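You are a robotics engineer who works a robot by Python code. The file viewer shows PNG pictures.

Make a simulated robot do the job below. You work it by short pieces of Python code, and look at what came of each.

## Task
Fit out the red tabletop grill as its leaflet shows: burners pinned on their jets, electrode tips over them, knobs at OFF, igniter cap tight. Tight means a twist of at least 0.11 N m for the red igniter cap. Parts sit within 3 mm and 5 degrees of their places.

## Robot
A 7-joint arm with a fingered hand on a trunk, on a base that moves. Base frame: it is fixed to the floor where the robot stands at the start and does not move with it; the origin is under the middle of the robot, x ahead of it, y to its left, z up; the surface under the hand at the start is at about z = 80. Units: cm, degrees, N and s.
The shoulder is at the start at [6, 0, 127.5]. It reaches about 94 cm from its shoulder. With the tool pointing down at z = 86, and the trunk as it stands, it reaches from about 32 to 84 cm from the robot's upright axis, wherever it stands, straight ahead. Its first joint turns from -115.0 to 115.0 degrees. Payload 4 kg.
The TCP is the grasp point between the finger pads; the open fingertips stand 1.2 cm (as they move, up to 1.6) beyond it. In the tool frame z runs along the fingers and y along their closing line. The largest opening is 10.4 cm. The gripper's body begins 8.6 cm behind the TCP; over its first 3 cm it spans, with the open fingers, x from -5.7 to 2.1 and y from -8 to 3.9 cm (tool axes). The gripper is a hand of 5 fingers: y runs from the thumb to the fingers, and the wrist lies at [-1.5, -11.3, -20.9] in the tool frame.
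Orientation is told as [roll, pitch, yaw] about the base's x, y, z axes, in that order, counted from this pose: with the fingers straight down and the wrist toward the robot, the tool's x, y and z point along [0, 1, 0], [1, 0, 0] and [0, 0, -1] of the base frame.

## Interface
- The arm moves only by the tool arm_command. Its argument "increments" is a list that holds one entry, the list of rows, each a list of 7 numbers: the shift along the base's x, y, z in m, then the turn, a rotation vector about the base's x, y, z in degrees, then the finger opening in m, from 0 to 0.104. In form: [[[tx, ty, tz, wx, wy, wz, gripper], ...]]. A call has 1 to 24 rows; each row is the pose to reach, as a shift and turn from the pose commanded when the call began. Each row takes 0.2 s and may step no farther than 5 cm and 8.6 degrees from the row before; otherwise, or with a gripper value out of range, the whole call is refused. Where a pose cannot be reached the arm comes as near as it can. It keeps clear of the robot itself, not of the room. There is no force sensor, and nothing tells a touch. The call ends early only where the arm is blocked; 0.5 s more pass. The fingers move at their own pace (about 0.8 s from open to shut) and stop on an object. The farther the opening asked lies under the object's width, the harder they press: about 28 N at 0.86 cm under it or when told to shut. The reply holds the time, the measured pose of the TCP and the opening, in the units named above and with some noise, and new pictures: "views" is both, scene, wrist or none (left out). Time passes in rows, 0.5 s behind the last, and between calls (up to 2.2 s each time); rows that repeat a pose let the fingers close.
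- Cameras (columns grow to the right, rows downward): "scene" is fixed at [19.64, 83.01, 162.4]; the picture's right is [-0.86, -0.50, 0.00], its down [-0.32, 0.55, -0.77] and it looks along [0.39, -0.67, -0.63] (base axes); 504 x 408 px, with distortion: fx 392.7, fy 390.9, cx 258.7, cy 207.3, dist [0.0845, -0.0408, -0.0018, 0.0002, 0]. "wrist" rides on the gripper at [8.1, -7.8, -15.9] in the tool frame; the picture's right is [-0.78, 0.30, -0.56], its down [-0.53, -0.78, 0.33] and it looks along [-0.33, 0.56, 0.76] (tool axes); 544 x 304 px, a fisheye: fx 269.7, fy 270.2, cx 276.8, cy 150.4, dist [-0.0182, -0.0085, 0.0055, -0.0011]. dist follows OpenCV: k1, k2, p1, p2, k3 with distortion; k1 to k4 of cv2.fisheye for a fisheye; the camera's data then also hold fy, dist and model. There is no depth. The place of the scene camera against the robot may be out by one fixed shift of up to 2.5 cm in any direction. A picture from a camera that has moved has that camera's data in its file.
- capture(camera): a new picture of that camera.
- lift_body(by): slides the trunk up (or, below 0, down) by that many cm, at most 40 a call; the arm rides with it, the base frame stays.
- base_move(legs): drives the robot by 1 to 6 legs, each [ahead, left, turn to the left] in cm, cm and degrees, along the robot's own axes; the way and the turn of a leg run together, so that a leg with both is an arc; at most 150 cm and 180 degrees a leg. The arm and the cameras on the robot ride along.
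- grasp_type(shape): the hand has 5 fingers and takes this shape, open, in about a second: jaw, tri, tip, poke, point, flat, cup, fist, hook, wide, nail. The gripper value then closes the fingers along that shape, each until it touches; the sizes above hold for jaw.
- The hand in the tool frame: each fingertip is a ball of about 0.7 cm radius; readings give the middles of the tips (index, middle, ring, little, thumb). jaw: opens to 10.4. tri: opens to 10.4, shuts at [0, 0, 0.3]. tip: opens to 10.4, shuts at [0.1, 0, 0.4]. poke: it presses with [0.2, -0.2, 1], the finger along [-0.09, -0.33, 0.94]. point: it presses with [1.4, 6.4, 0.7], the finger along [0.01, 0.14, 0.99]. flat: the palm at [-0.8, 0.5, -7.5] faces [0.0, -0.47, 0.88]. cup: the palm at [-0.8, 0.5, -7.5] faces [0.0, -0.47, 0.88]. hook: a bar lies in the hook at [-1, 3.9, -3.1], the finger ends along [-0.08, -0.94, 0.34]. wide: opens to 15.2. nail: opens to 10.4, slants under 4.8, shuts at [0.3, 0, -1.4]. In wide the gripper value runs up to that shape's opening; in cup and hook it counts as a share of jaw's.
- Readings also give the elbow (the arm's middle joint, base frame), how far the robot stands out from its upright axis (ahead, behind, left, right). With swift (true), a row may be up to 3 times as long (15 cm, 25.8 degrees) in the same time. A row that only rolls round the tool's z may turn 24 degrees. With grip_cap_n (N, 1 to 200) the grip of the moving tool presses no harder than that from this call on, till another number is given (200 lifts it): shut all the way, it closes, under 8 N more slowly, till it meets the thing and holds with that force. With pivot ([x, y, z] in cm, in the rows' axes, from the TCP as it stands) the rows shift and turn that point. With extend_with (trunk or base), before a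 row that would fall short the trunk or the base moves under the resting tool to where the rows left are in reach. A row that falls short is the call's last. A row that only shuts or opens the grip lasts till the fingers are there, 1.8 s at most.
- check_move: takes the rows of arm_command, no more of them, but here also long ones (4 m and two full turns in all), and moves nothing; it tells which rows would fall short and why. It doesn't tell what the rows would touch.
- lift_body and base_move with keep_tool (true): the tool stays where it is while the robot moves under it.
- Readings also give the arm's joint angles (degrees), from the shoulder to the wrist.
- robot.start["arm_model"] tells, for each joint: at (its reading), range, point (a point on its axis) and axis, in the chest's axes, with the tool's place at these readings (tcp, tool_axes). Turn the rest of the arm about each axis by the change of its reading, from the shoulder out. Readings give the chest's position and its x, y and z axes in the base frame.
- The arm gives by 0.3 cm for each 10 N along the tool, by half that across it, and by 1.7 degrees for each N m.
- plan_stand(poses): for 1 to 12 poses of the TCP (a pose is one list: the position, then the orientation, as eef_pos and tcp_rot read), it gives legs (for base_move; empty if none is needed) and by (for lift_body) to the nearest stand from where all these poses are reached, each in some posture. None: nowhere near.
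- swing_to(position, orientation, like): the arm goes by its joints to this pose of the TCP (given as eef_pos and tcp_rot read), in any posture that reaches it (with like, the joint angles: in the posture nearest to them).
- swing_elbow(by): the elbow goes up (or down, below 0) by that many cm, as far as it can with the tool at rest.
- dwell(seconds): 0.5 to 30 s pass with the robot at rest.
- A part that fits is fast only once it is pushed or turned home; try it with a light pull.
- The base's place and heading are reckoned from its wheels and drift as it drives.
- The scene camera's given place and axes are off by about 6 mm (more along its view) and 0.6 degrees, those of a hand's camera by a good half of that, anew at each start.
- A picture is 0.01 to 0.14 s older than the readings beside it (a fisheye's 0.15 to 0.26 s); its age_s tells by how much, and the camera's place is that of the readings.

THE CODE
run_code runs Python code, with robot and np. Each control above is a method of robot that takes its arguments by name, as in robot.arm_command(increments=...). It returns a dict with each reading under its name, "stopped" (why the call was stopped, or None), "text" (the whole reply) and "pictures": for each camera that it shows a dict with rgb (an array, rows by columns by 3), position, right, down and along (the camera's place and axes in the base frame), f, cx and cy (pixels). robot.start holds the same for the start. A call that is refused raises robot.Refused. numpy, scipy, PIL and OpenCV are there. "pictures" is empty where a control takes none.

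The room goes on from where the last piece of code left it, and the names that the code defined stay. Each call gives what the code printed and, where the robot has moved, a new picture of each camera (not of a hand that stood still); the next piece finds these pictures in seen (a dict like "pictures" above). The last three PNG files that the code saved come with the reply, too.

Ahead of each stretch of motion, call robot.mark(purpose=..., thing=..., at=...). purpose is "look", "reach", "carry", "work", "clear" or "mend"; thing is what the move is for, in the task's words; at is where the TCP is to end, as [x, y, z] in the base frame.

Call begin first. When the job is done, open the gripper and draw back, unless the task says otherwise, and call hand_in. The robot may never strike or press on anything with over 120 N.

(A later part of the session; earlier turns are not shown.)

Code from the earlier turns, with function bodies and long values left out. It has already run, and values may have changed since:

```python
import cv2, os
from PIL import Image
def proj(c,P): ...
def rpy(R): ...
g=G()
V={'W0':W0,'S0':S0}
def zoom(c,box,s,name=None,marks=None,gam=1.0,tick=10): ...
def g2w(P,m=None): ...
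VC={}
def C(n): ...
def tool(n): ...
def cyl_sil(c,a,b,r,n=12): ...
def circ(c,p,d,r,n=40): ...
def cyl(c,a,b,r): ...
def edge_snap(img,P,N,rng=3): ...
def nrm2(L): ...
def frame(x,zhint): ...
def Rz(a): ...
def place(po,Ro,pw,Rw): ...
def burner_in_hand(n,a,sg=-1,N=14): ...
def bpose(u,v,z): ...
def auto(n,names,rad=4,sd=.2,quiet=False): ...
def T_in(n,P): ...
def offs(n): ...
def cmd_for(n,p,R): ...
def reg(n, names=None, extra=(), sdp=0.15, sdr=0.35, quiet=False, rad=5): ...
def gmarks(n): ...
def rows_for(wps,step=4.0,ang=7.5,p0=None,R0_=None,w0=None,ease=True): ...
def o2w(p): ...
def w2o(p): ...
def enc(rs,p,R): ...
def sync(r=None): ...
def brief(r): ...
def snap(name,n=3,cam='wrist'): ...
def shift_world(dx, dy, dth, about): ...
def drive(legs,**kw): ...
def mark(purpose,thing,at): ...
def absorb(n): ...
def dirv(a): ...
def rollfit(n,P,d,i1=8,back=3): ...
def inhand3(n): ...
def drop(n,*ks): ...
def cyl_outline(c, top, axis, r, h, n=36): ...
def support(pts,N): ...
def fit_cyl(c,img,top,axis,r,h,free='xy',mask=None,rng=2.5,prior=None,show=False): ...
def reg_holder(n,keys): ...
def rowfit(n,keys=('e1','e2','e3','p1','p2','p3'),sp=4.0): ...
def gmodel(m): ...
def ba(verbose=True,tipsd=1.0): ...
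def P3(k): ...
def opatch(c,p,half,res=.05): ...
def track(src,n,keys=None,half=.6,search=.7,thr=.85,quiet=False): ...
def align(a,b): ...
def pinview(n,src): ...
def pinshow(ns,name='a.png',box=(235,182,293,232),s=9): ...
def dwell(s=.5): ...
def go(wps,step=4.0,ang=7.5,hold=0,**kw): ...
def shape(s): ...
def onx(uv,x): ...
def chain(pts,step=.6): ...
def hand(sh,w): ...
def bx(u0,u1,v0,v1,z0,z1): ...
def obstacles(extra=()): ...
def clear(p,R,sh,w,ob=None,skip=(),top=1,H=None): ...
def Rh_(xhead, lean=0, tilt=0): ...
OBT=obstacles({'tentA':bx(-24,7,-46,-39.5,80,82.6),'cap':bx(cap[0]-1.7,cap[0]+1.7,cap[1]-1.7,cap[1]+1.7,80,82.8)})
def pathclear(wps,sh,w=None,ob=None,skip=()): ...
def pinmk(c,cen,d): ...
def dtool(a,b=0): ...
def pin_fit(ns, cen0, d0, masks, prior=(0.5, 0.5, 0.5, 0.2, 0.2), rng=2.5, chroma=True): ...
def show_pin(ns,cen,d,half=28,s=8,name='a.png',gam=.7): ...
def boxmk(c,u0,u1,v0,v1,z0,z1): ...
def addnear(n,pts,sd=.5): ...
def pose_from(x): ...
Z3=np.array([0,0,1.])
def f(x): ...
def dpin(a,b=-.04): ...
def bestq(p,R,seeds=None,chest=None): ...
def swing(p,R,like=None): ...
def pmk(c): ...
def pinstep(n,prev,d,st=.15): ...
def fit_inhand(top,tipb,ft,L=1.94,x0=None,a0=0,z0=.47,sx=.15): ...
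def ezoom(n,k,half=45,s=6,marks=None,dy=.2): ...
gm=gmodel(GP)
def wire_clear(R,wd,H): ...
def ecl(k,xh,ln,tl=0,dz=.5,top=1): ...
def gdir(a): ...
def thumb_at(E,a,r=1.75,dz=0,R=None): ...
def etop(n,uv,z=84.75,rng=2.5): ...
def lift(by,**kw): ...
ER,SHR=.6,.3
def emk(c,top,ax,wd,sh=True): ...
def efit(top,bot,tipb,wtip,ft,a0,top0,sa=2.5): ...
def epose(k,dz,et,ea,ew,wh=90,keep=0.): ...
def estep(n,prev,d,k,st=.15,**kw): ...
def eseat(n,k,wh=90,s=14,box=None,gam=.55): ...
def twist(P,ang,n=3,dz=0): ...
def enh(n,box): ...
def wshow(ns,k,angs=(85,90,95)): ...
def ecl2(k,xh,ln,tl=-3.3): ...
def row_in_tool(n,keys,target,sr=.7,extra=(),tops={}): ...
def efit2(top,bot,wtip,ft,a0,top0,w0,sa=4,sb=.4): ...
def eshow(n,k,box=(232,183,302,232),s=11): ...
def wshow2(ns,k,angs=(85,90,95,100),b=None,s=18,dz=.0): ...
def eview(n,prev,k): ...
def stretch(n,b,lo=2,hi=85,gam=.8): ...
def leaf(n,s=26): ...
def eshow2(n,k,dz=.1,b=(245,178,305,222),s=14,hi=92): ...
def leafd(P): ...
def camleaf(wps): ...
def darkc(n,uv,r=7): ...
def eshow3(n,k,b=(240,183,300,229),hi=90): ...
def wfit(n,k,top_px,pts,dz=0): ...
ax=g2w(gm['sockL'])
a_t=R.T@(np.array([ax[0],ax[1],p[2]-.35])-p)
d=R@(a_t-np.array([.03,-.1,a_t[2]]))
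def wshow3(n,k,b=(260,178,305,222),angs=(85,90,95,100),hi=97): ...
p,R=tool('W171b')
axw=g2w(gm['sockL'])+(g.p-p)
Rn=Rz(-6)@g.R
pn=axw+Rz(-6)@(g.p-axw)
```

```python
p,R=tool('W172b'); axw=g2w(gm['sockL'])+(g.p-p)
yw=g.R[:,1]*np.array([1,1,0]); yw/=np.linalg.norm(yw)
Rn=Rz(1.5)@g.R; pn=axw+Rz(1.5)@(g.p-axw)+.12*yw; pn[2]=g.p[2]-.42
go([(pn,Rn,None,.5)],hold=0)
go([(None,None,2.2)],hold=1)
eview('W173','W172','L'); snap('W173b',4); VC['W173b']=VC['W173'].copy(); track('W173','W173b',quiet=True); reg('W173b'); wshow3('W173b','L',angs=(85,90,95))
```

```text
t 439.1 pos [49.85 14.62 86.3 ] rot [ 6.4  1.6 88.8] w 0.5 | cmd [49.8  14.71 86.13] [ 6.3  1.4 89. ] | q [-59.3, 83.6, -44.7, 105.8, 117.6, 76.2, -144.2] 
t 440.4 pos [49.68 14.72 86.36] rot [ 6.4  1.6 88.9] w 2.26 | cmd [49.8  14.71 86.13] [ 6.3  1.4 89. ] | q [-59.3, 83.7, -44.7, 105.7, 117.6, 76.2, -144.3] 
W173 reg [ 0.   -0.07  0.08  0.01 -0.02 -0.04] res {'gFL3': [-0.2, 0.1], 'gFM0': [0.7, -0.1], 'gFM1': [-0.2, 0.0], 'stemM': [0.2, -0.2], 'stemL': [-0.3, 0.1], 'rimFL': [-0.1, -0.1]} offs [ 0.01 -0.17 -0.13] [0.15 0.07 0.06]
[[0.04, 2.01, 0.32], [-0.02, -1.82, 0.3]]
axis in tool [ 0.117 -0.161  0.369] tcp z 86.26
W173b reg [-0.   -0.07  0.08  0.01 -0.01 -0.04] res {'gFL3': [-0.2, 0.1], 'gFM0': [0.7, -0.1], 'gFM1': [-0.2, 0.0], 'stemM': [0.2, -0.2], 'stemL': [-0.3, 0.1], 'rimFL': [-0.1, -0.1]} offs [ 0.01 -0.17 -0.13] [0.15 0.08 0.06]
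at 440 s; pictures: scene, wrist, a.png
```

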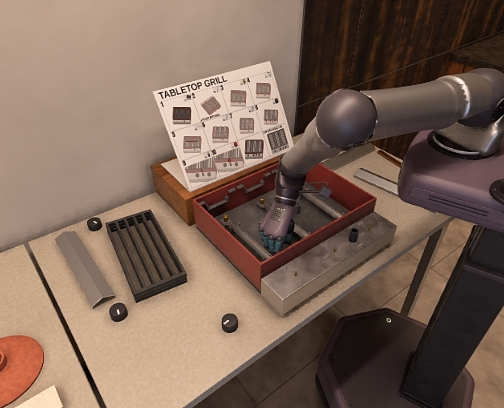

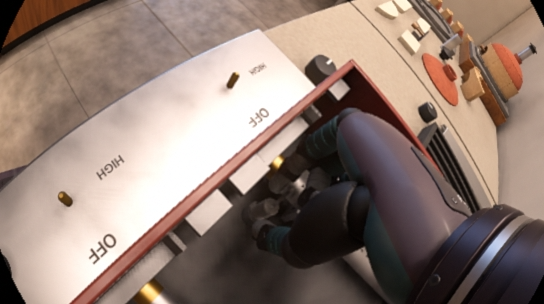

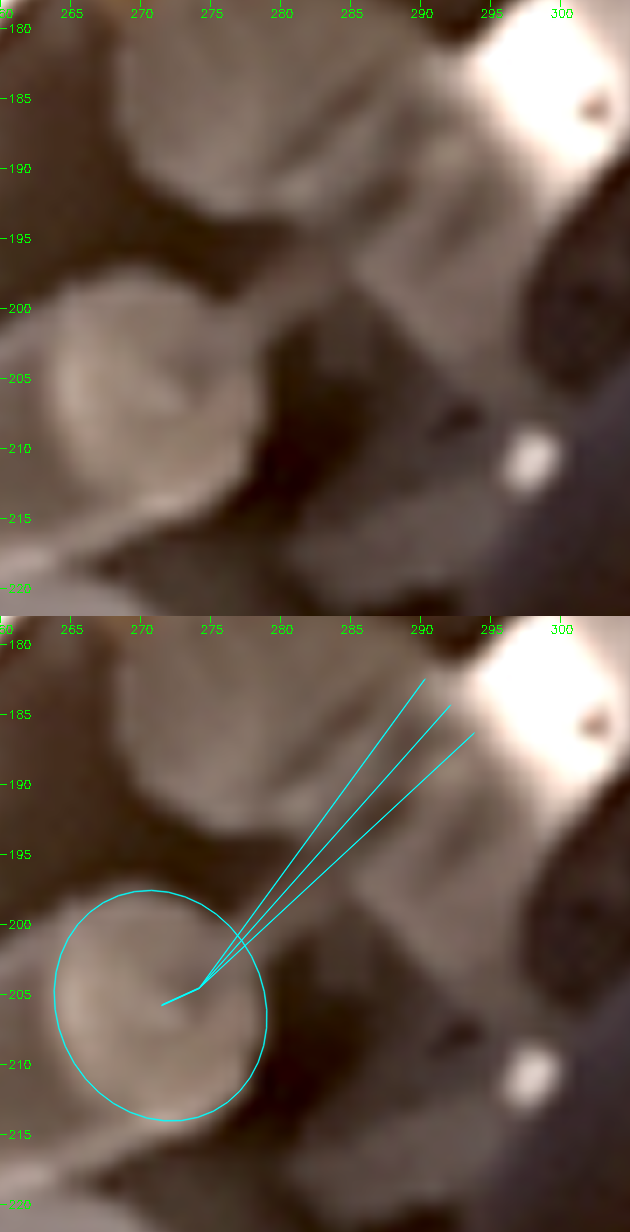

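```python
ax=g2w(gm['sockL'])
def wire_clear(p,R,w,wh):
    S,nm=hand('tip',w); P=np.array(p)+S[:,:3]@np.array(R).T; a=ax+2.82*Z3; d=gdir(wh); t=np.clip((P-a)@d,0,2.25); dd=np.linalg.norm(P-a-t[:,None]*d,axis=1)-S[:,3]-.13; i=dd.argmin(); return round(dd[i],2),nm[i]
for xh in(201,210,216,222,228):
    for ln in(-6,0,6,12):
        R=Rh_(xh,ln); p=np.array([ax[0],ax[1],85.95])-R@np.array([.05,-.1,.35])
        print(xh,ln,np.round(rpy(R),0),wire_clear(p,R,1.,88),wire_clear(p,R,2.2,88),clear(p,R,'tip',1.,OBT,top=2),clear(p,R,'tip',2.,OBT,top=2))
```

```text
201 -6 [ 6.  0. 89.] (np.float64(-0.1), 'index') (np.float64(0.13), 'index') [(('index', 'burnL'), 0.3), (('index', 'tlFL'), 0.71)] [(('index', 'burnL'), -0.06), (('index', 'tlFL'), 0.56)]
201 0 [ 0.  0. 89.] (np.float64(-0.02), 'index') (np.float64(0.21), 'index') [(('index', 'burnL'), 0.32), (('index', 'tlFL'), 0.49)] [(('index', 'burnL'), -0.04), (('index', 'tlFL'), 0.35)]
201 6 [-6.  0. 89.] (np.float64(0.06), 'index') (np.float64(0.29), 'index') [(('index', 'tlFL'), 0.27), (('index', 'front'), 0.29)] [(('index', 'burnL'), -0.04), (('index', 'tlFL'), 0.13)]
201 12 [-12.   0.  89.] (np.float64(0.14), 'index') (np.float64(0.37), 'index') [(('index', 'front'), -0.4), (('index', 'tlFL'), 0.05)] [(('index', 'front'), -0.41), (('index', 'tlFL'), -0.09)]
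210 -6 [ 6.  0. 98.] (np.float64(0.17), 'index') (np.float64(0.48), 'index') [(('index', 'tlFL'), 0.32), (('index', 'burnL'), 0.39)] [(('index', 'burnL'), 0.08), (('index', 'tlFL'), 0.12)]
210 0 [ 0.  0. 98.] (np.float64(0.24), 'index') (np.float64(0.55), 'index') [(('index', 'tlFL'), 0.12), (('index', 'burnL'), 0.43)] [(('index', 'tlFL'), -0.06), (('index', 'burnL'), 0.1)]
210 6 [-6.  0. 98.] (np.float64(0.32), 'index') (np.float64(0.59), 'index') [(('index', 'tlFL'), -0.07), (('index', 'front'), -0.0)] [(('index', 'tlFL'), -0.25), (('index', 'front'), -0.07)]
210 12 [-12.   0.  98.] (np.float64(0.35), 'index') (np.float64(0.63), 'index') [(('index', 'front'), -0.59), (('index', 'tlFL'), -0.28)] [(('index', 'front'), -0.69), (('index', 'tlFL'), -0.44)]
216 -6 [  6.   0. 104.] (np.float64(0.33), 'index') (np.float64(0.69), 'index') [(('index', 'tlFL'), 0.08), (('index', 'burnL'), 0.48)] [(('index', 'tlFL'), -0.14), (('index', 'burnL'), 0.19)]
216 0 [  0.   0. 104.] (np.float64(0.4), 'index') (np.float64(0.72), 'index') [(('index', 'tlFL'), -0.09), (('index', 'front'), 0.37)] [(('index', 'tlFL'), -0.3), (('index', 'burnL'), 0.22)]
216 6 [ -6.   0. 104.] (np.float64(0.43), 'index') (np.float64(0.76), 'index') [(('index', 'tlFL'), -0.27), (('index', 'front'), -0.19)] [(('index', 'tlFL'), -0.44), (('index', 'front'), -0.25)]
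216 12 [-12.   0. 104.] (np.float64(0.46), 'index') (np.float64(0.79), 'index') [(('index', 'front'), -0.73), (('index', 'tlFL'), -0.45)] [(('index', 'front'), -0.83), (('index', 'tlFL'), -0.59)]
222 -6 [  6.   0. 110.] (np.float64(0.48), 'index') (np.float64(0.85), 'index') [(('index', 'tlFL'), -0.13), (('index', 'burnL'), 0.58)] [(('index', 'tlFL'), -0.39), (('index', 'burnL'), 0.3)]
222 0 [  0.   0. 110.] (np.float64(0.5), 'index') (np.float64(0.88), 'index') [(('index', 'tlFL'), -0.28), (('index', 'front'), 0.18)] [(('index', 'tlFL'), -0.53), (('index', 'front'), 0.11)]
222 6 [ -6.   0. 110.] (np.float64(0.52), 'thumb') (np.float64(0.91), 'index') [(('index', 'tlFL'), -0.42), (('index', 'front'), -0.34)] [(('index', 'tlFL'), -0.66), (('index', 'front'), -0.4)]
222 12 [-12.   0. 110.] (np.float64(0.53), 'thumb') (np.float64(0.94), 'index') [(('index', 'front'), -0.84), (('index', 'tlFL'), -0.54)] [(('index', 'front'), -0.94), (('index', 'tlFL'), -0.8)]
228 -6 [  6.   0. 116.] (np.float64(0.53), 'thumb') (np.float64(1.0), 'index') [(('index', 'tlFL'), -0.31), (('index', 'front'), 0.35)] [(('index', 'tlFL'), -0.62), (('index', 'front'), 0.15)]
228 0 [  0.   0. 116.] (np.float64(0.52), 'thumb') (np.float64(1.02), 'index') [(('index', 'tlFL'), -0.42), (('index', 'front'), 0.01)] [(('index', 'tlFL'), -0.74), (('index', 'front'), -0.11)]
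228 6 [ -6.   0. 116.] (np.float64(0.52), 'thumb') (np.float64(1.04), 'index') [(('index', 'tlFL'), -0.53), (('index', 'front'), -0.46)] [(('index', 'tlFL'), -0.87), (('index', 'front'), -0.51)]
228 12 [-12.   0. 116.] (np.float64(0.53), 'thumb') (np.float64(1.04), 'index') [(('index', 'front'), -0.91), (('index', 'tlFL'), -0.65)] [(('index', 'front'), -1.01), (('index', 'tlFL'), -0.99)]
at 440 s; pictures: none, as the robot has not moved
```

```python
def pinch_pose(k,xh,ln,z=86.0,a=np.array([.05,-.1,.35])):
    R=Rh_(xh,ln); ax=g2w(gm['sock'+k]); return np.array([ax[0],ax[1],z])-R@a,R
p1,R1=cmd_for('W173b',*pinch_pose('L',211,-8)); p1[0]+=.07
mark('mend','electrode',p1)
go([(p1,R1,1.8,1)],hold=0)
go([(None,None,0)],hold=0,grip_cap_n=3); print(np.array(g.last['fingertips'])[[0,4]].tolist())
p2,R2=cmd_for('W173b',*pinch_pose('L',214,-8,86.2)); p2[0]+=.07
go([(p2,R2,None,.5)],hold=1)
eview('W174','W173','L'); snap('W174b',4); VC['W174b']=VC['W174'].copy(); track('W174','W174b',quiet=True); reg('W174b'); wshow3('W174b','L',angs=(85,90,95))
```

```text
t 442.0 pos [49.65 14.67 86.39] rot [ 8.6  0.  98.9] w 1.93 | cmd [49.79 14.66 86.21] [ 8.1 -0.2 99.2] | q [-57.8, 85.1, -46.6, 100.9, 110.2, 81.5, -146.6] 
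t 442.4 pos [49.65 14.67 86.39] rot [ 8.6  0.  98.9] w 1.89 | cmd [49.79 14.66 86.21] [ 8.1 -0.2 99.2] | q [-57.8, 85.1, -46.6, 100.9, 110.2, 81.5, -146.6] 
[[0.09, 1.14, 0.25], [-0.07, -1.38, 0.19]]
t 443.3 pos [49.74 14.68 86.45] rot [  8.3   0.  102.2] w 1.88 | cmd [49.79 14.66 86.41] [  8.   -0.2 102.2] | q [-57.9, 85.2, -47.2, 100.0, 108.3, 82.2, -147.9] 
W174 reg [-0.09 -0.16  0.26 -0.15  0.05  0.38] res {'gFL3': [-0.0, 0.1], 'gFM0': [0.4, 0.3], 'gFM1': [-0.3, -0.4], 'stemM': [0.4, -0.4], 'stemL': [-0.7, 0.4], 'rimFL': [0.1, -0.3]} offs [ 0.09 -0.25  0.03] [ 0.16 -0.26  0.37]
[[0.12, 1.16, 0.22], [-0.07, -1.38, 0.19]]
axis in tool [ 0.058 -0.179  0.362] tcp z 86.38
W174b reg [-0.08 -0.16  0.26 -0.16  0.02  0.4 ] res {'gFL3': [-0.0, 0.1], 'gFM0': [0.4, 0.3], 'gFM1': [-0.3, -0.3], 'stemM': [0.4, -0.5], 'stemL': [-0.7, 0.5], 'rimFL': [0.1, -0.4]} offs [ 0.09 -0.24  0.02] [ 0.19 -0.29  0.38]
at 443 s; pictures: scene, wrist, a.png
```

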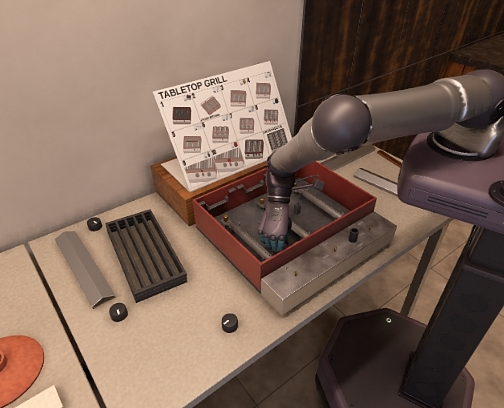

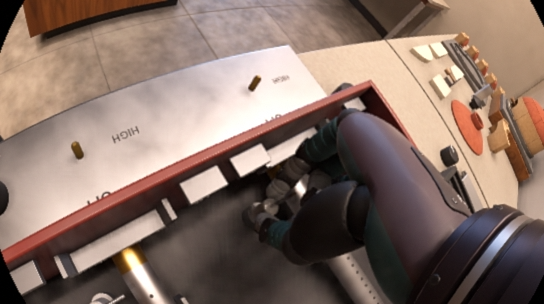

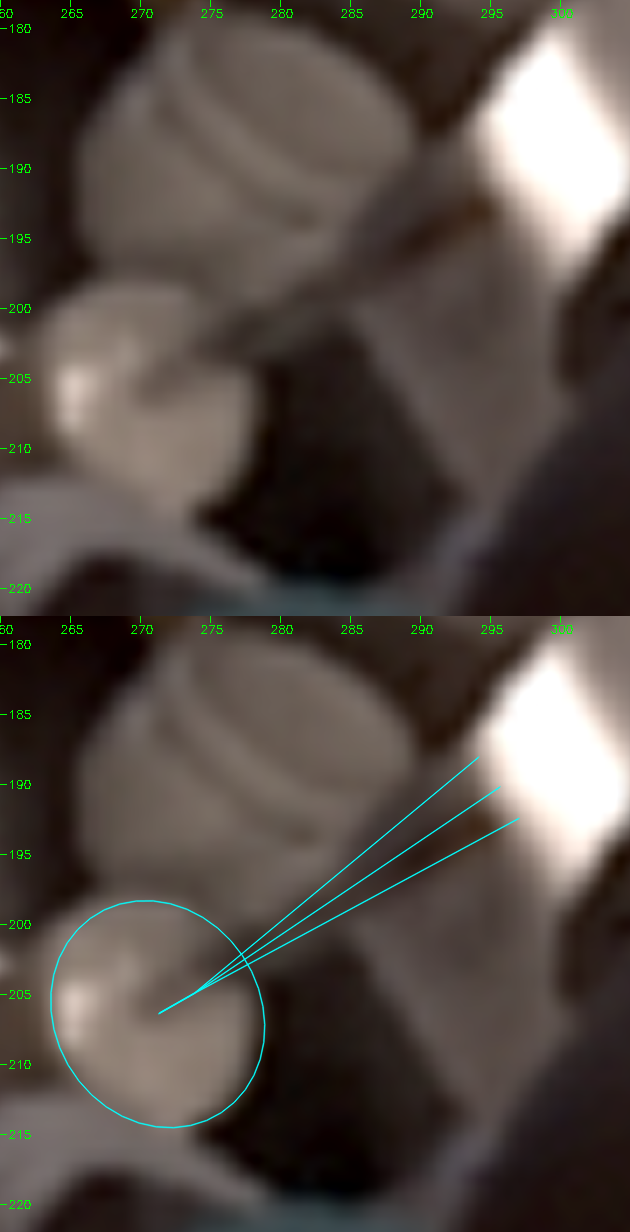

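```python
p3,R3=cmd_for('W173b',*pinch_pose('L',218,-9,86.1)); p3[0]+=.07
go([(p3,R3,None,.5)],hold=1)
eview('W175','W174','L'); snap('W175b',4); VC['W175b']=VC['W175'].copy(); track('W175','W175b',quiet=True); reg('W175b'); wshow3('W175b','L',angs=(85,90,95))
```

```text
t 444.5 pos [49.79 14.7  86.41] rot [  9.1  -0.1 106.1] w 1.88 | cmd [49.78 14.67 86.31] [  9.   -0.2 106.2] | q [-57.5, 85.8, -47.7, 97.5, 105.2, 83.6, -148.2] 
W175 reg [-0.04 -0.    0.19 -0.05  0.01  0.15] res {'gFL3': [-0.1, 0.2], 'gFM0': [0.4, 0.3], 'gFM1': [-0.2, -0.4], 'stemM': [0.5, -0.4], 'stemL': [-0.6, 0.0], 'rimFL': [-0.0, -0.4]} offs [ 0.06 -0.27 -0.09] [ 0.02 -0.06  0.14]
[[0.12, 1.16, 0.22], [-0.07, -1.38, 0.19]]
axis in tool [ 0.098 -0.186  0.37 ] tcp z 86.4
W175b reg [-0.03  0.    0.18 -0.02  0.    0.18] res {'gFL3': [-0.2, 0.2], 'gFM0': [0.4, 0.3], 'gFM1': [-0.1, -0.3], 'stemM': [0.4, -0.4], 'stemL': [-0.5, -0.0], 'rimFL': [-0.1, -0.5]} offs [ 0.06 -0.26 -0.1 ] [ 0.01 -0.09  0.15]
at 445 s; pictures: scene, wrist, a.png
```

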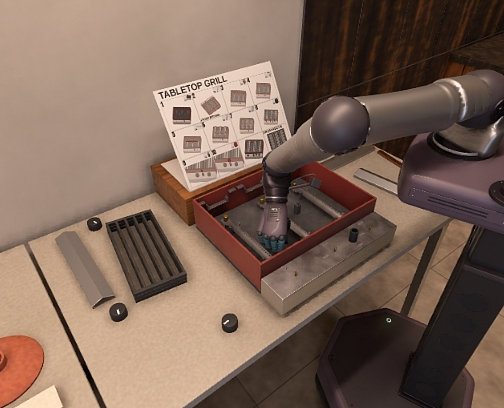

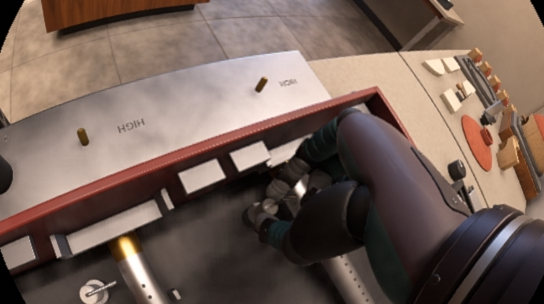

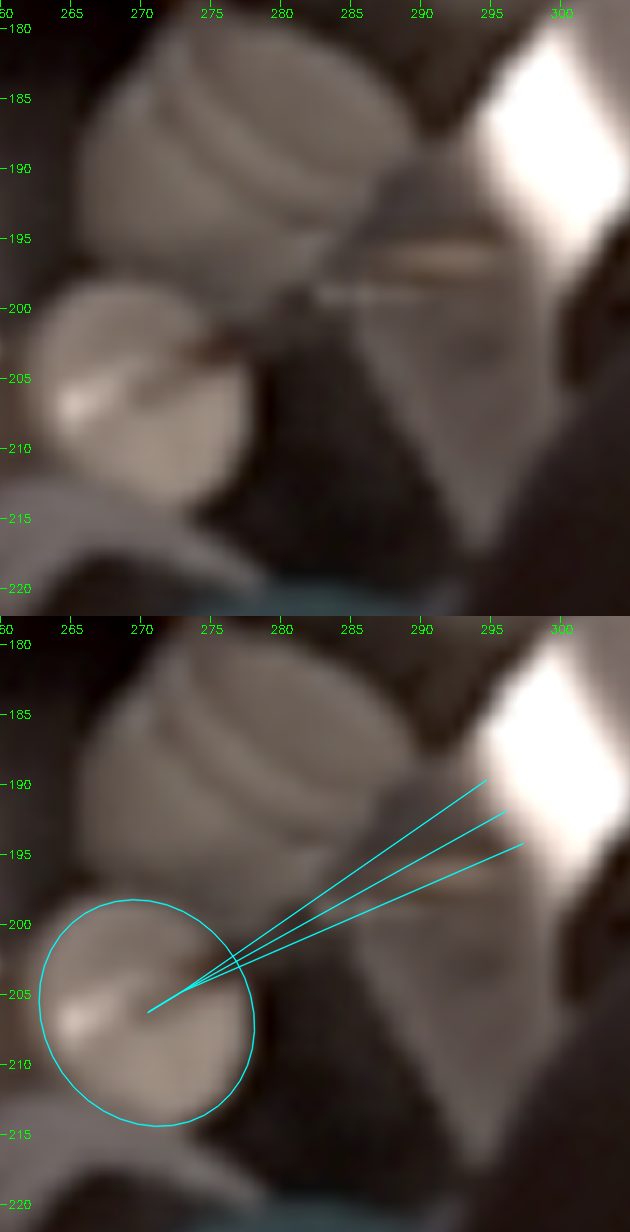

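```python
p3,R3=cmd_for('W175b',*pinch_pose('L',213,-9,86.0))
go([(p3,R3,None,1)],hold=0)
go([(None,None,0)],hold=2,grip_cap_n=4.5); ft=np.array(g.last['fingertips']); print(ft[[0,4]].tolist())
if np.linalg.norm(ft[0]-ft[4])<2.45:
    p3,R3=cmd_for('W175b',*pinch_pose('L',217,-9,86.2)); go([(p3,R3,None,.5)],hold=1)
eview('W176','W175','L'); snap('W176b',4); VC['W176b']=VC['W176'].copy(); track('W176','W176b',quiet=True); reg('W176b'); wshow3('W176b','L',angs=(85,90,95))
```

```text
t 445.5 pos [49.67 14.55 86.25] rot [  9.   -0.1 101.5] w 1.88 | cmd [49.77 14.57 86.24] [  8.9   0.  101.3] | q [-57.6, 86.5, -47.2, 99.1, 109.0, 82.8, -147.1] 
t 447.1 pos [49.68 14.53 86.28] rot [  9.   -0.1 101.5] w 1.41 | cmd [49.77 14.57 86.24] [  8.9   0.  101.3] | q [-57.6, 86.4, -47.2, 99.1, 108.9, 82.8, -147.1] 
[[0.08, 1.22, 0.31], [0.03, -1.13, 0.22]]
t 448.2 pos [49.76 14.54 86.5 ] rot [  9.1   0.  105.1] w 1.26 | cmd [49.76 14.57 86.44] [  8.9   0.  105.3] | q [-57.7, 86.6, -47.8, 97.8, 106.7, 83.7, -148.2] 
W176 reg [-0.02 -0.02  0.11 -0.05  0.02  0.16] res {'gFL3': [-0.1, 0.2], 'gFM0': [0.4, 0.3], 'gFM1': [-0.2, -0.3], 'stemM': [0.4, -0.3], 'stemL': [-0.5, 0.0], 'rimFL': [-0.0, -0.3]} offs [ 0.11 -0.19  0.01] [-0.11 -0.11  0.31]
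[[0.07, 1.13, 0.37], [0.03, -1.13, 0.22]]
axis in tool [-0.023 -0.044  0.351] tcp z 86.43
W176b reg [-0.01 -0.01  0.1  -0.01 -0.02  0.2 ] res {'gFL3': [-0.1, 0.2], 'gFM0': [0.3, 0.3], 'gFM1': [-0.1, -0.3], 'stemM': [0.3, -0.4], 'stemL': [-0.5, -0.1], 'rimFL': [-0.1, -0.3]} offs [ 0.12 -0.19  0.  ] [-0.12 -0.18  0.32]
at 448 s; pictures: scene, wrist, a.png
```

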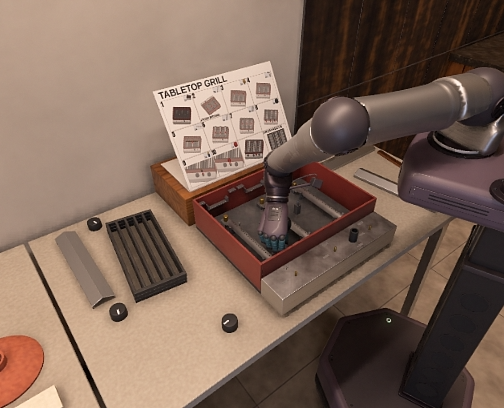

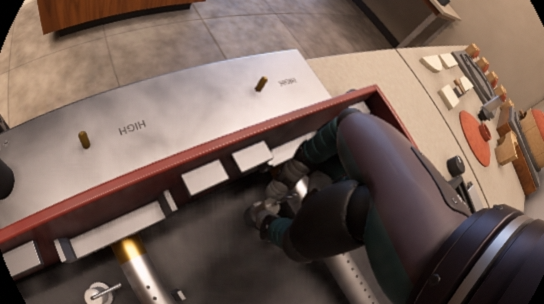

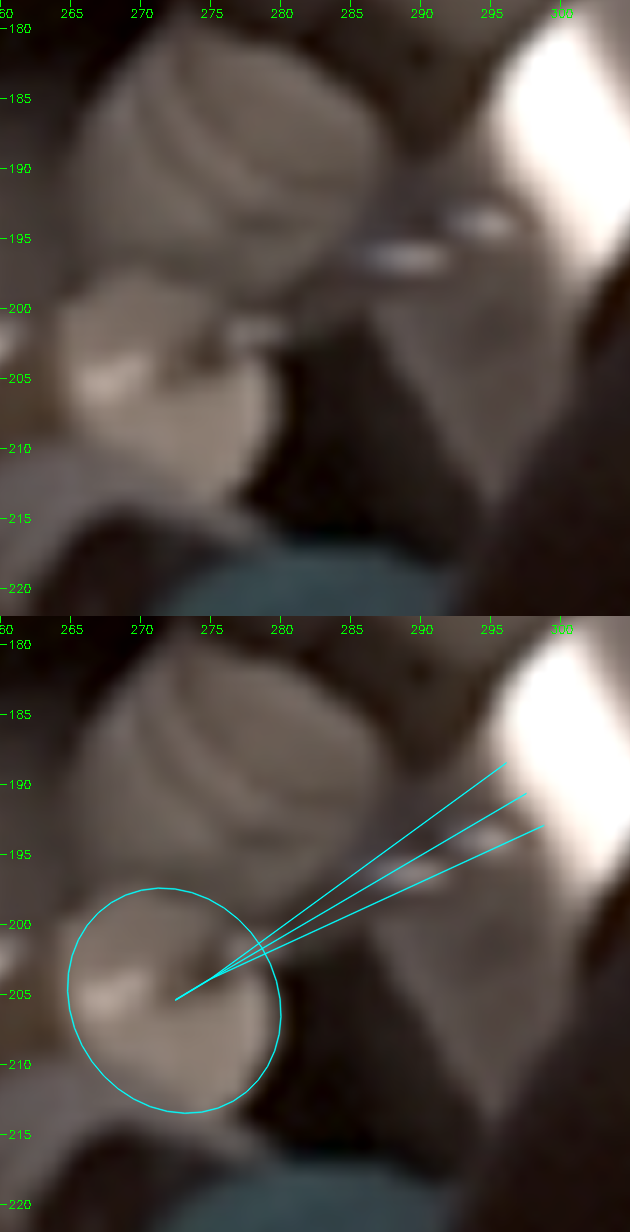

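```python
p,R=tool('W176b'); axw=g2w(gm['sockL'])+(g.p-p)
Rn=Rz(1.5)@g.R; pn=axw+Rz(1.5)@(g.p-axw); pn[2]=g.p[2]
go([(pn,Rn,None,1),(pn-.3*Z3,Rn,None,.5)],hold=0)
mark('clear','electrode',pn)
go([(None,None,2.0)],hold=1)
eview('W177','W176','L'); snap('W177b',4); VC['W177b']=VC['W177'].copy(); track('W177','W177b',quiet=True); reg('W177b'); wshow3('W177b','L',angs=(85,90,95))
top=g2w(gm['sockM'])+2.4*Z3; b=(75,268,130,304)
Image.fromarray(np.vstack([zoom(V['W177b'],b,14,tick=5,marks=m) for m in(None,[mm for a in (85,90,95) for mm in emk(C('W177b'),top,-Z3,gdir(a),False)[-1:]]+[circ(C('W177b'),top,Z3,ER)])])).save('b.png')
```

```text
t 448.9 pos [49.8  14.56 86.27] rot [  9.2   0.  106.5] w 1.33 | cmd [49.76 14.58 86.14] [  8.9   0.  106.8] | q [-57.7, 86.8, -47.9, 97.1, 105.8, 83.9, -148.6] 
t 450.4 pos [49.79 14.5  86.11] rot [  9.2   0.  106.6] w 2.04 | cmd [49.76 14.58 86.14] [  8.9   0.  106.8] | q [-57.5, 87.1, -47.8, 96.9, 105.8, 83.8, -148.7] 
W177 reg [-0.05 -0.    0.23 -0.09  0.01 -0.09] res {'gFL3': [-0.1, 0.1], 'gFM0': [0.4, 0.3], 'gFM1': [-0.2, -0.4], 'stemM': [0.4, -0.1], 'stemL': [-0.7, 0.1], 'rimFL': [0.0, -0.4]} offs [ 0.06 -0.17 -0.03] [ 0.02 -0.14  0.11]
[[-0.02, 1.58, 0.32], [-0.05, -1.74, 0.37]]
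axis in tool [ 0.025 -0.001  0.358] tcp z 86.17
W177b reg [-0.06  0.    0.24 -0.07  0.06 -0.14] res {'gFL3': [-0.1, 0.1], 'gFM0': [0.5, 0.3], 'gFM1': [-0.2, -0.4], 'stemM': [0.4, 0.1], 'stemL': [-0.6, -0.0], 'rimFL': [0.0, -0.3]} offs [ 0.05 -0.17 -0.03] [-0.03 -0.09  0.08]
at 450 s; pictures: scene, wrist, a.png, b.png
```

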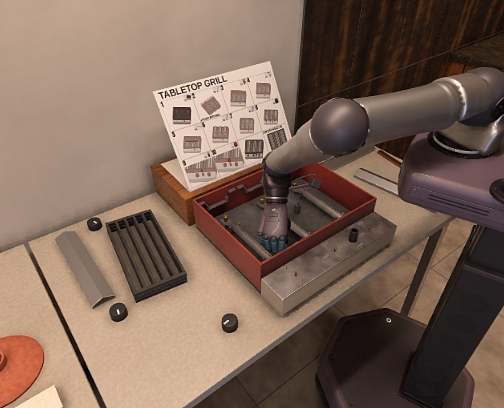

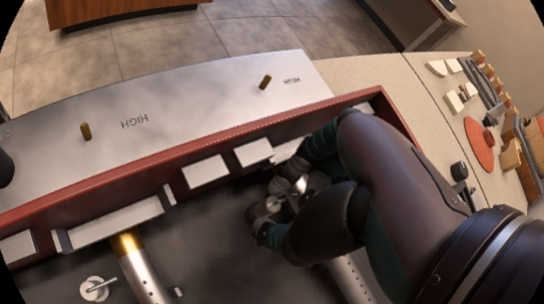

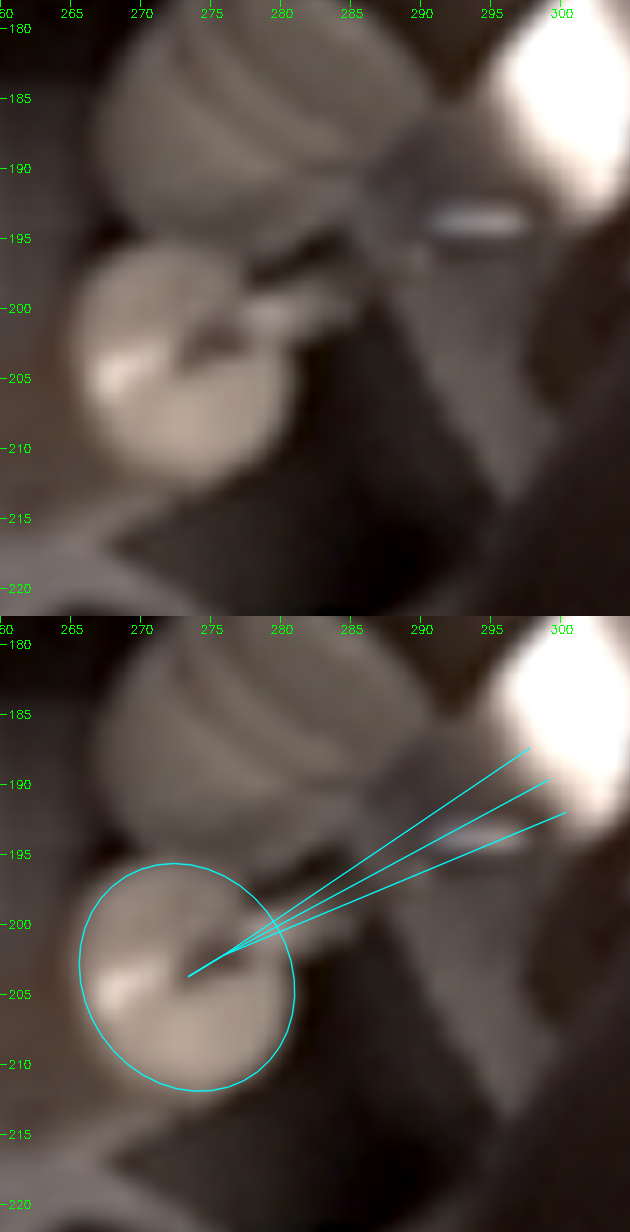

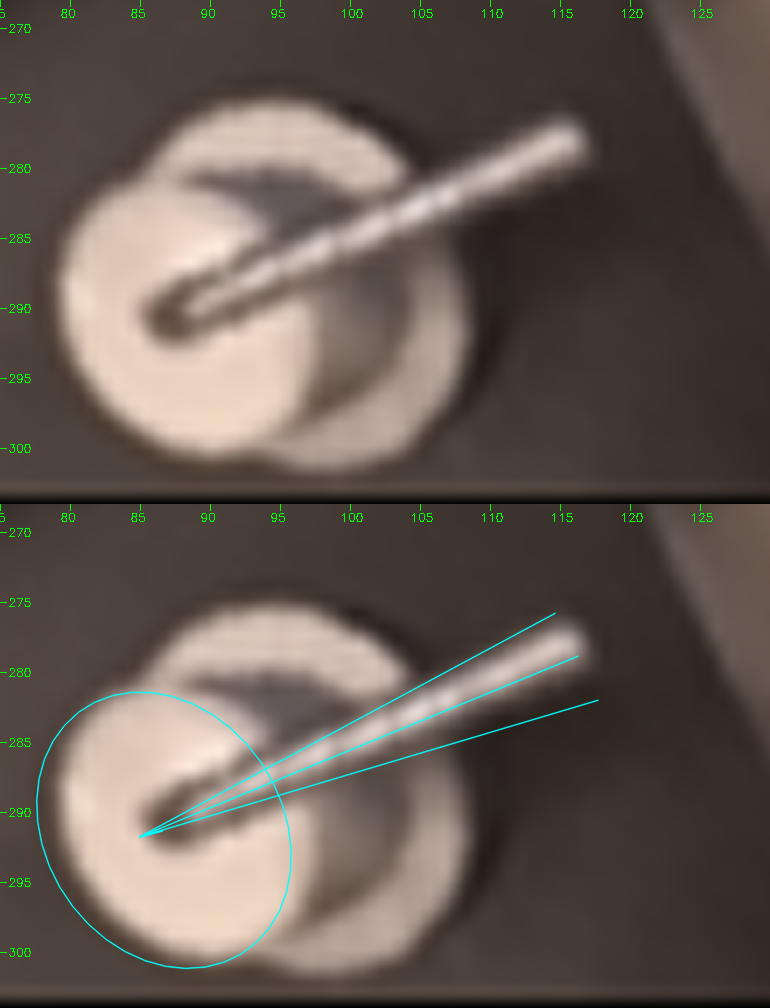

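```python
snap('W177c',12); VC['W177c']=VC['W177b'].copy()
c=C('W177b'); top=g2w(gm['sockL'])+2.82*Z3
def unroll(n,c,top,h0=90,L=2.8,Wd=.7,s=200):
    a=np.arange(-.7,L,1/s); b_=np.arange(Wd,-Wd,-1/s); A,B=np.meshgrid(a,b_)
    P=top+A[...,None]*gdir(h0)+B[...,None]*gdir(h0+90); uv=proj(c,P).astype(np.float32)
    im=cv2.remap(V[n]['rgb'].astype(np.float32),uv[...,0],uv[...,1],cv2.INTER_CUBIC); return im,a,b_
ims=[]
for n,cn in(('W173b','W173b'),('W175b','W175b'),('W176b','W176b'),('W177c','W177b')):
    im,a,b_=unroll(n,C(cn),top); im=np.log(np.maximum(im,5)); lo,hi=np.percentile(im,1),np.percentile(im,93); im=(np.clip((im-lo)/(hi-lo),0,1)*255).astype(np.uint8).copy()
    for ang in(-5,0,5):
        x=int((2.3*np.cos(np.radians(ang))+.7)*200); y=int((.7-2.3*np.sin(np.radians(ang)))*200); cv2.circle(im,(x,y),3,(0,255,255),-1)
    cv2.circle(im,(140,140),3,(0,255,255),-1); ims.append(im)
Image.fromarray(np.vstack(ims)).save('a.png')
```

```text
at 450 s; pictures: a.png
```

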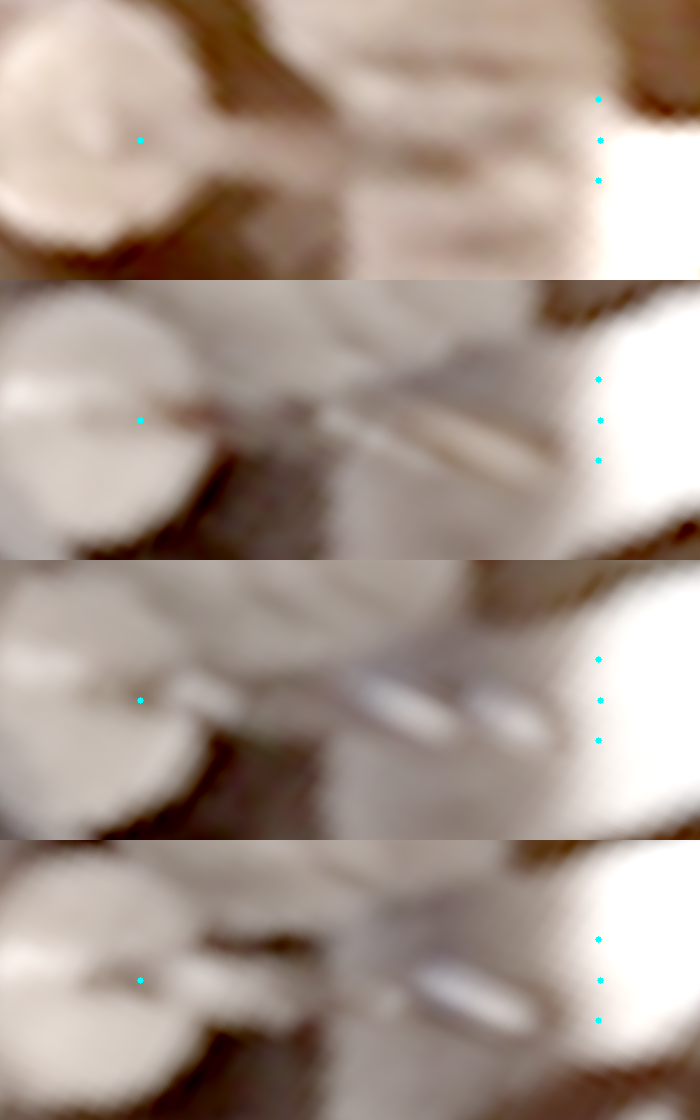

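```python
p3,R3=cmd_for('W177b',*pinch_pose('L',213,-10,86.0,np.array([.05,-.03,.35])))
mark('mend','electrode',p3)
go([(p3,R3,None,1.2)],hold=0)
go([(None,None,0)],hold=2,grip_cap_n=4.5); ft=np.array(g.last['fingertips']); print(ft[[0,4]].tolist())
if np.linalg.norm(ft[0]-ft[4])<2.45:
    p3,R3=cmd_for('W177b',*pinch_pose('L',219.5,-10,86.35,np.array([.05,-.03,.35]))); go([(p3,R3,None,.5)],hold=1)
eview('W178','W177','L'); snap('W178b',6); VC['W178b']=VC['W178'].copy(); track('W178','W178b',quiet=True); reg('W178b')
def wun(ns,k,dz=0):
    ims=[]
    for n in ns:
        im,a,b_=unroll(n,C(n),g2w(gm['sock'+k])+(2.82+dz)*Z3); im=np.log(np.maximum(im,5)); lo,hi=np.percentile(im,1),np.percentile(im,93); im=(np.clip((im-lo)/(hi-lo),0,1)*255).astype(np.uint8).copy()
        for ang in(-5,0,5):
            for r_ in(1.15,2.3):
                x=int((r_*np.cos(np.radians(ang))+.7)*200); y=int((.7-r_*np.sin(np.radians(ang)))*200); cv2.circle(im,(x,y),2,(0,255,255),-1)
        cv2.circle(im,(140,140),3,(0,255,255),-1); ims.append(im)
    Image.fromarray(np.vstack(ims)).save('a.png')
wun(['W177b','W178b'],'L')
```

```text
t 451.4 pos [49.86 14.52 86.37] rot [ 10.    0.2 101.1] w 1.75 | cmd [49.78 14.59 86.3 ] [  9.9   0.  101.3] | q [-57.2, 86.1, -46.7, 98.6, 107.9, 82.2, -145.9] 
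t 453.5 pos [49.87 14.53 86.32] rot [ 10.    0.2 101.1] w 0.7 | cmd [49.78 14.59 86.3 ] [  9.9   0.  101.3] | q [-57.2, 86.1, -46.7, 98.6, 108.0, 82.1, -145.9] 
[[0.08, 1.15, 0.42], [0.0, -1.25, 0.27]]
t 454.8 pos [49.75 14.52 86.71] rot [ 10.    0.4 107.6] w 0.71 | cmd [49.78 14.6  86.65] [  9.9   0.1 107.8] | q [-57.9, 86.7, -48.5, 96.4, 104.3, 84.5, -147.8] 
W178 reg [-0.14 -0.04  0.26 -0.1  -0.07  0.14] res {'gFL3': [-0.2, 0.2], 'gFM0': [0.4, 0.3], 'gFM1': [-0.2, -0.4], 'stemM': [0.5, -0.2], 'stemL': [-0.7, 0.1], 'rimFL': [0.0, -0.3]} offs [ 0.13 -0.22  0.08] [0.25 0.02 0.17]
[[0.08, 1.15, 0.42], [0.0, -1.25, 0.27]]
axis in tool [-0.011 -0.099  0.354] tcp z 86.57
W178b reg [-0.13 -0.03  0.25 -0.07 -0.09  0.18] res {'gFL3': [-0.2, 0.2], 'gFM0': [0.4, 0.3], 'gFM1': [-0.2, -0.4], 'stemM': [0.5, -0.3], 'stemL': [-0.6, 0.0], 'rimFL': [-0.0, -0.3]} offs [ 0.13 -0.22  0.08] [ 0.24 -0.03  0.18]
at 455 s; pictures: scene, wrist, a.png
```

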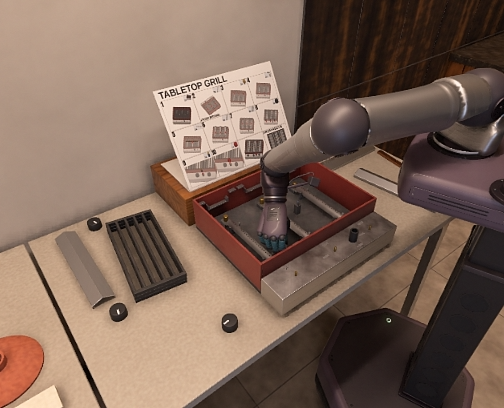

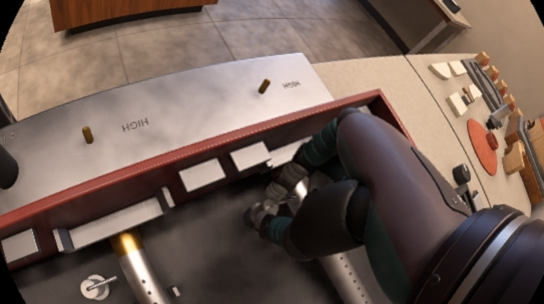

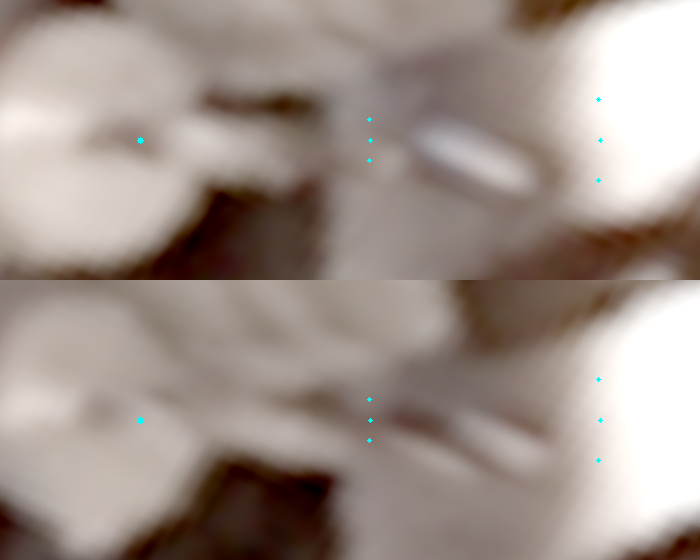

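```python
go([(g.p-.4*Z3,None,None,.5)],hold=0)
mark('clear','electrode',g.p)
go([(None,None,2.0)],hold=1)
eview('W179','W178','L'); snap('W179b',6); VC['W179b']=VC['W179'].copy(); track('W179','W179b',quiet=True); reg('W179b'); wun(['W177b','W178b','W179b'],'L')
```

```text
t 455.6 pos [49.79 14.56 86.58] rot [ 10.    0.4 107.6] w 0.77 | cmd [49.78 14.6  86.25] [  9.9   0.1 107.8] | q [-57.7, 86.9, -48.3, 96.2, 104.4, 84.3, -147.8] 
t 457.2 pos [49.78 14.56 86.34] rot [ 10.1   0.4 107.6] w 1.97 | cmd [49.78 14.6  86.25] [  9.9   0.1 107.8] | q [-57.7, 87.0, -48.2, 96.1, 104.4, 84.3, -147.8] 
W179 reg [ 0.07 -0.02  0.15 -0.01 -0.02 -0.16] res {'gFL3': [-0.1, 0.1], 'gFM0': [0.5, 0.4], 'gFM1': [-0.2, -0.4], 'stemM': [0.2, -0.1], 'stemL': [-0.8, 0.0], 'rimFL': [-0.0, -0.4]} offs [ 0.06 -0.17 -0.07] [0.13 0.13 0.06]
[[0.03, 1.73, 0.4], [0.01, -1.76, 0.32]]
axis in tool [ 0.038 -0.032  0.362] tcp z 86.32
W179b reg [ 0.06 -0.02  0.16  0.01  0.02 -0.18] res {'gFL3': [-0.1, 0.1], 'gFM0': [0.6, 0.3], 'gFM1': [-0.2, -0.4], 'stemM': [0.3, -0.0], 'stemL': [-0.7, -0.0], 'rimFL': [-0.0, -0.4]} offs [ 0.06 -0.18 -0.07] [0.09 0.15 0.05]
at 457 s; pictures: scene, wrist, a.png
```

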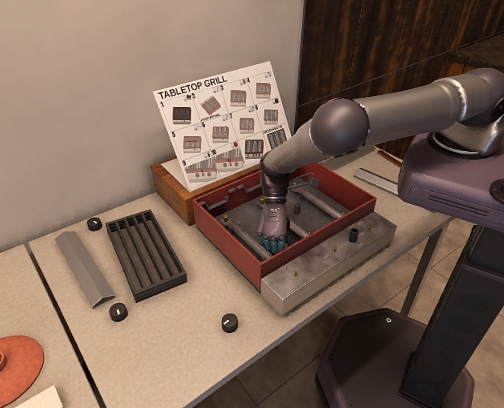

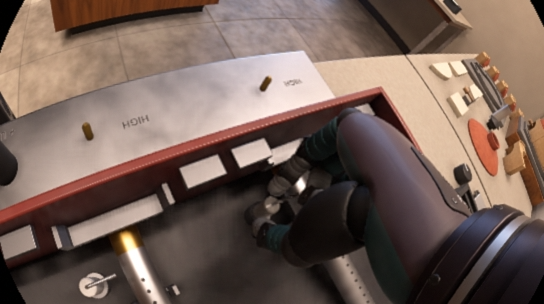

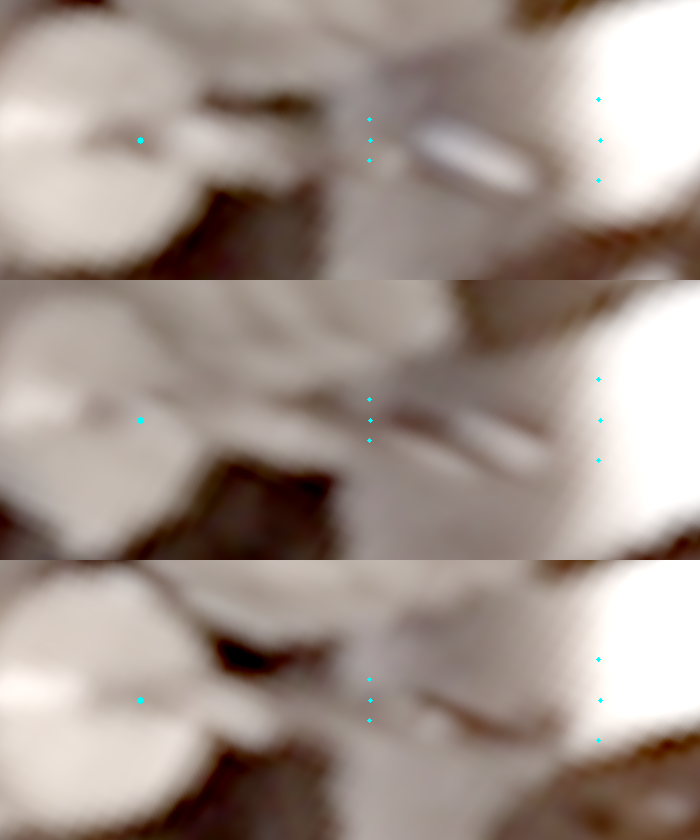

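```python
p3,R3=cmd_for('W179b',*pinch_pose('L',209,-10,86.0,np.array([.05,-.03,.35])))
mark('mend','electrode',p3)
go([(p3,R3,None,1.5)],hold=0)
go([(None,None,0)],hold=2,grip_cap_n=4.5); ft=np.array(g.last['fingertips']); print(ft[[0,4]].tolist())
if np.linalg.norm(ft[0]-ft[4])<2.47:
    p3,R3=cmd_for('W179b',*pinch_pose('L',220.5,-10,86.3,np.array([.05,-.03,.35]))); go([(p3,R3,None,.9)],hold=1)
eview('W180','W179','L'); snap('W180b',6); VC['W180b']=VC['W180'].copy(); track('W180','W180b',quiet=True); reg('W180b'); wun(['W179b','W180b'],'L')
```

```text
t 458.3 pos [49.88 14.54 86.52] rot [10.5  0.1 97.4] w 1.97 | cmd [49.8  14.58 86.27] [10.1 -0.1 97.2] | q [-57.1, 85.7, -46.7, 99.8, 109.5, 82.1, -143.9] 
t 459.9 pos [49.83 14.52 86.42] rot [10.4  0.1 97.4] w 0.76 | cmd [49.8  14.58 86.27] [10.1 -0.1 97.2] | q [-57.1, 85.7, -46.6, 99.8, 109.7, 82.0, -143.9] 
[[0.04, 1.08, 0.4], [0.05, -1.23, 0.32]]
t 461.3 pos [49.8  14.5  86.67] rot [ 10.2   0.1 108.4] w 0.76 | cmd [49.78 14.6  86.57] [ 10.1  -0.1 108.7] | q [-57.5, 86.3, -48.2, 96.0, 103.2, 84.4, -148.1] 
W180 reg [-0.11 -0.09  0.16 -0.02  0.09  0.08] res {'gFL3': [-0.1, 0.2], 'gFM0': [0.4, 0.3], 'gFM1': [-0.2, -0.5], 'stemM': [0.5, 0.0], 'stemL': [-0.7, 0.0], 'rimFL': [0.2, -0.3]} offs [ 0.06 -0.22 -0.03] [0.2  0.21 0.22]
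[[0.04, 1.08, 0.4], [0.05, -1.23, 0.32]]
axis in tool [ 0.067 -0.062  0.367] tcp z 86.6
W180b reg [-0.1  -0.08  0.14  0.    0.05  0.14] res {'gFL3': [-0.1, 0.2], 'gFM0': [0.4, 0.3], 'gFM1': [-0.2, -0.4], 'stemM': [0.5, -0.1], 'stemL': [-0.6, 0.0], 'rimFL': [0.1, -0.4]} offs [ 0.06 -0.21 -0.04] [0.2  0.14 0.24]
at 461 s; pictures: scene, wrist, a.png
```

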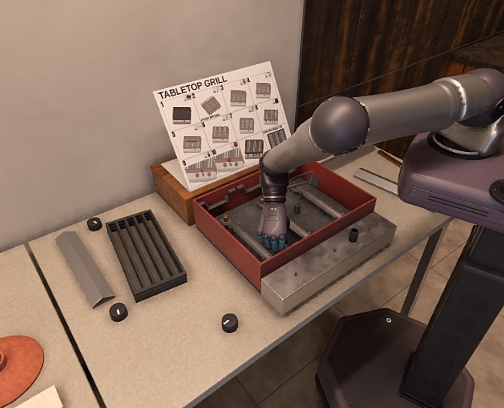

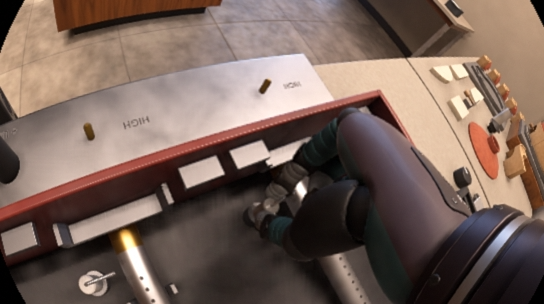

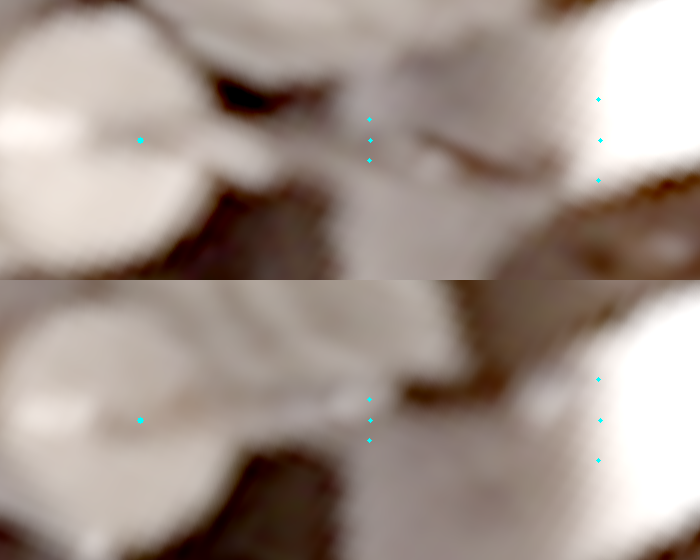

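```python
p,R=tool('W180b'); axw=g2w(gm['sockL'])+(g.p-p)
Rn=Rz(-5.5)@g.R; pn=axw+Rz(-5.5)@(g.p-axw); pn[2]=g.p[2]-.1
go([(pn,Rn,None,1),(pn-.25*Z3,Rn,None,.5)],hold=1)
eview('W181','W180','L'); snap('W181b',6); VC['W181b']=VC['W181'].copy(); track('W181','W181b',quiet=True); reg('W181b'); wun(['W180b','W181b'],'L')
```

```text
t 462.5 pos [49.84 14.59 86.53] rot [ 10.5  -0.1 103.2] w 0.76 | cmd [49.79 14.59 86.22] [ 10.1  -0.1 103.2] | q [-57.0, 85.9, -47.4, 97.7, 106.0, 83.5, -146.0] 
W181 reg [-0.01 -0.03  0.22 -0.   -0.04 -0.14] res {'gFL3': [-0.1, 0.2], 'gFM0': [0.5, 0.2], 'gFM1': [-0.2, -0.3], 'stemM': [0.3, -0.1], 'stemL': [-0.9, 0.0], 'rimFL': [0.0, -0.3]} offs [ 0.04 -0.23 -0.16] [ 0.03 -0.14 -0.13]
[[0.07, 1.05, 0.34], [0.05, -1.23, 0.32]]
axis in tool [ 0.082 -0.072  0.37 ] tcp z 86.38
W181b reg [-0.02 -0.03  0.23 -0.   -0.01 -0.19] res {'gFL3': [-0.2, 0.2], 'gFM0': [0.5, 0.2], 'gFM1': [-0.2, -0.4], 'stemM': [0.3, 0.1], 'stemL': [-0.9, -0.0], 'rimFL': [0.1, -0.2]} offs [ 0.04 -0.24 -0.16] [ 0.01 -0.09 -0.15]
at 463 s; pictures: scene, wrist, a.png
```

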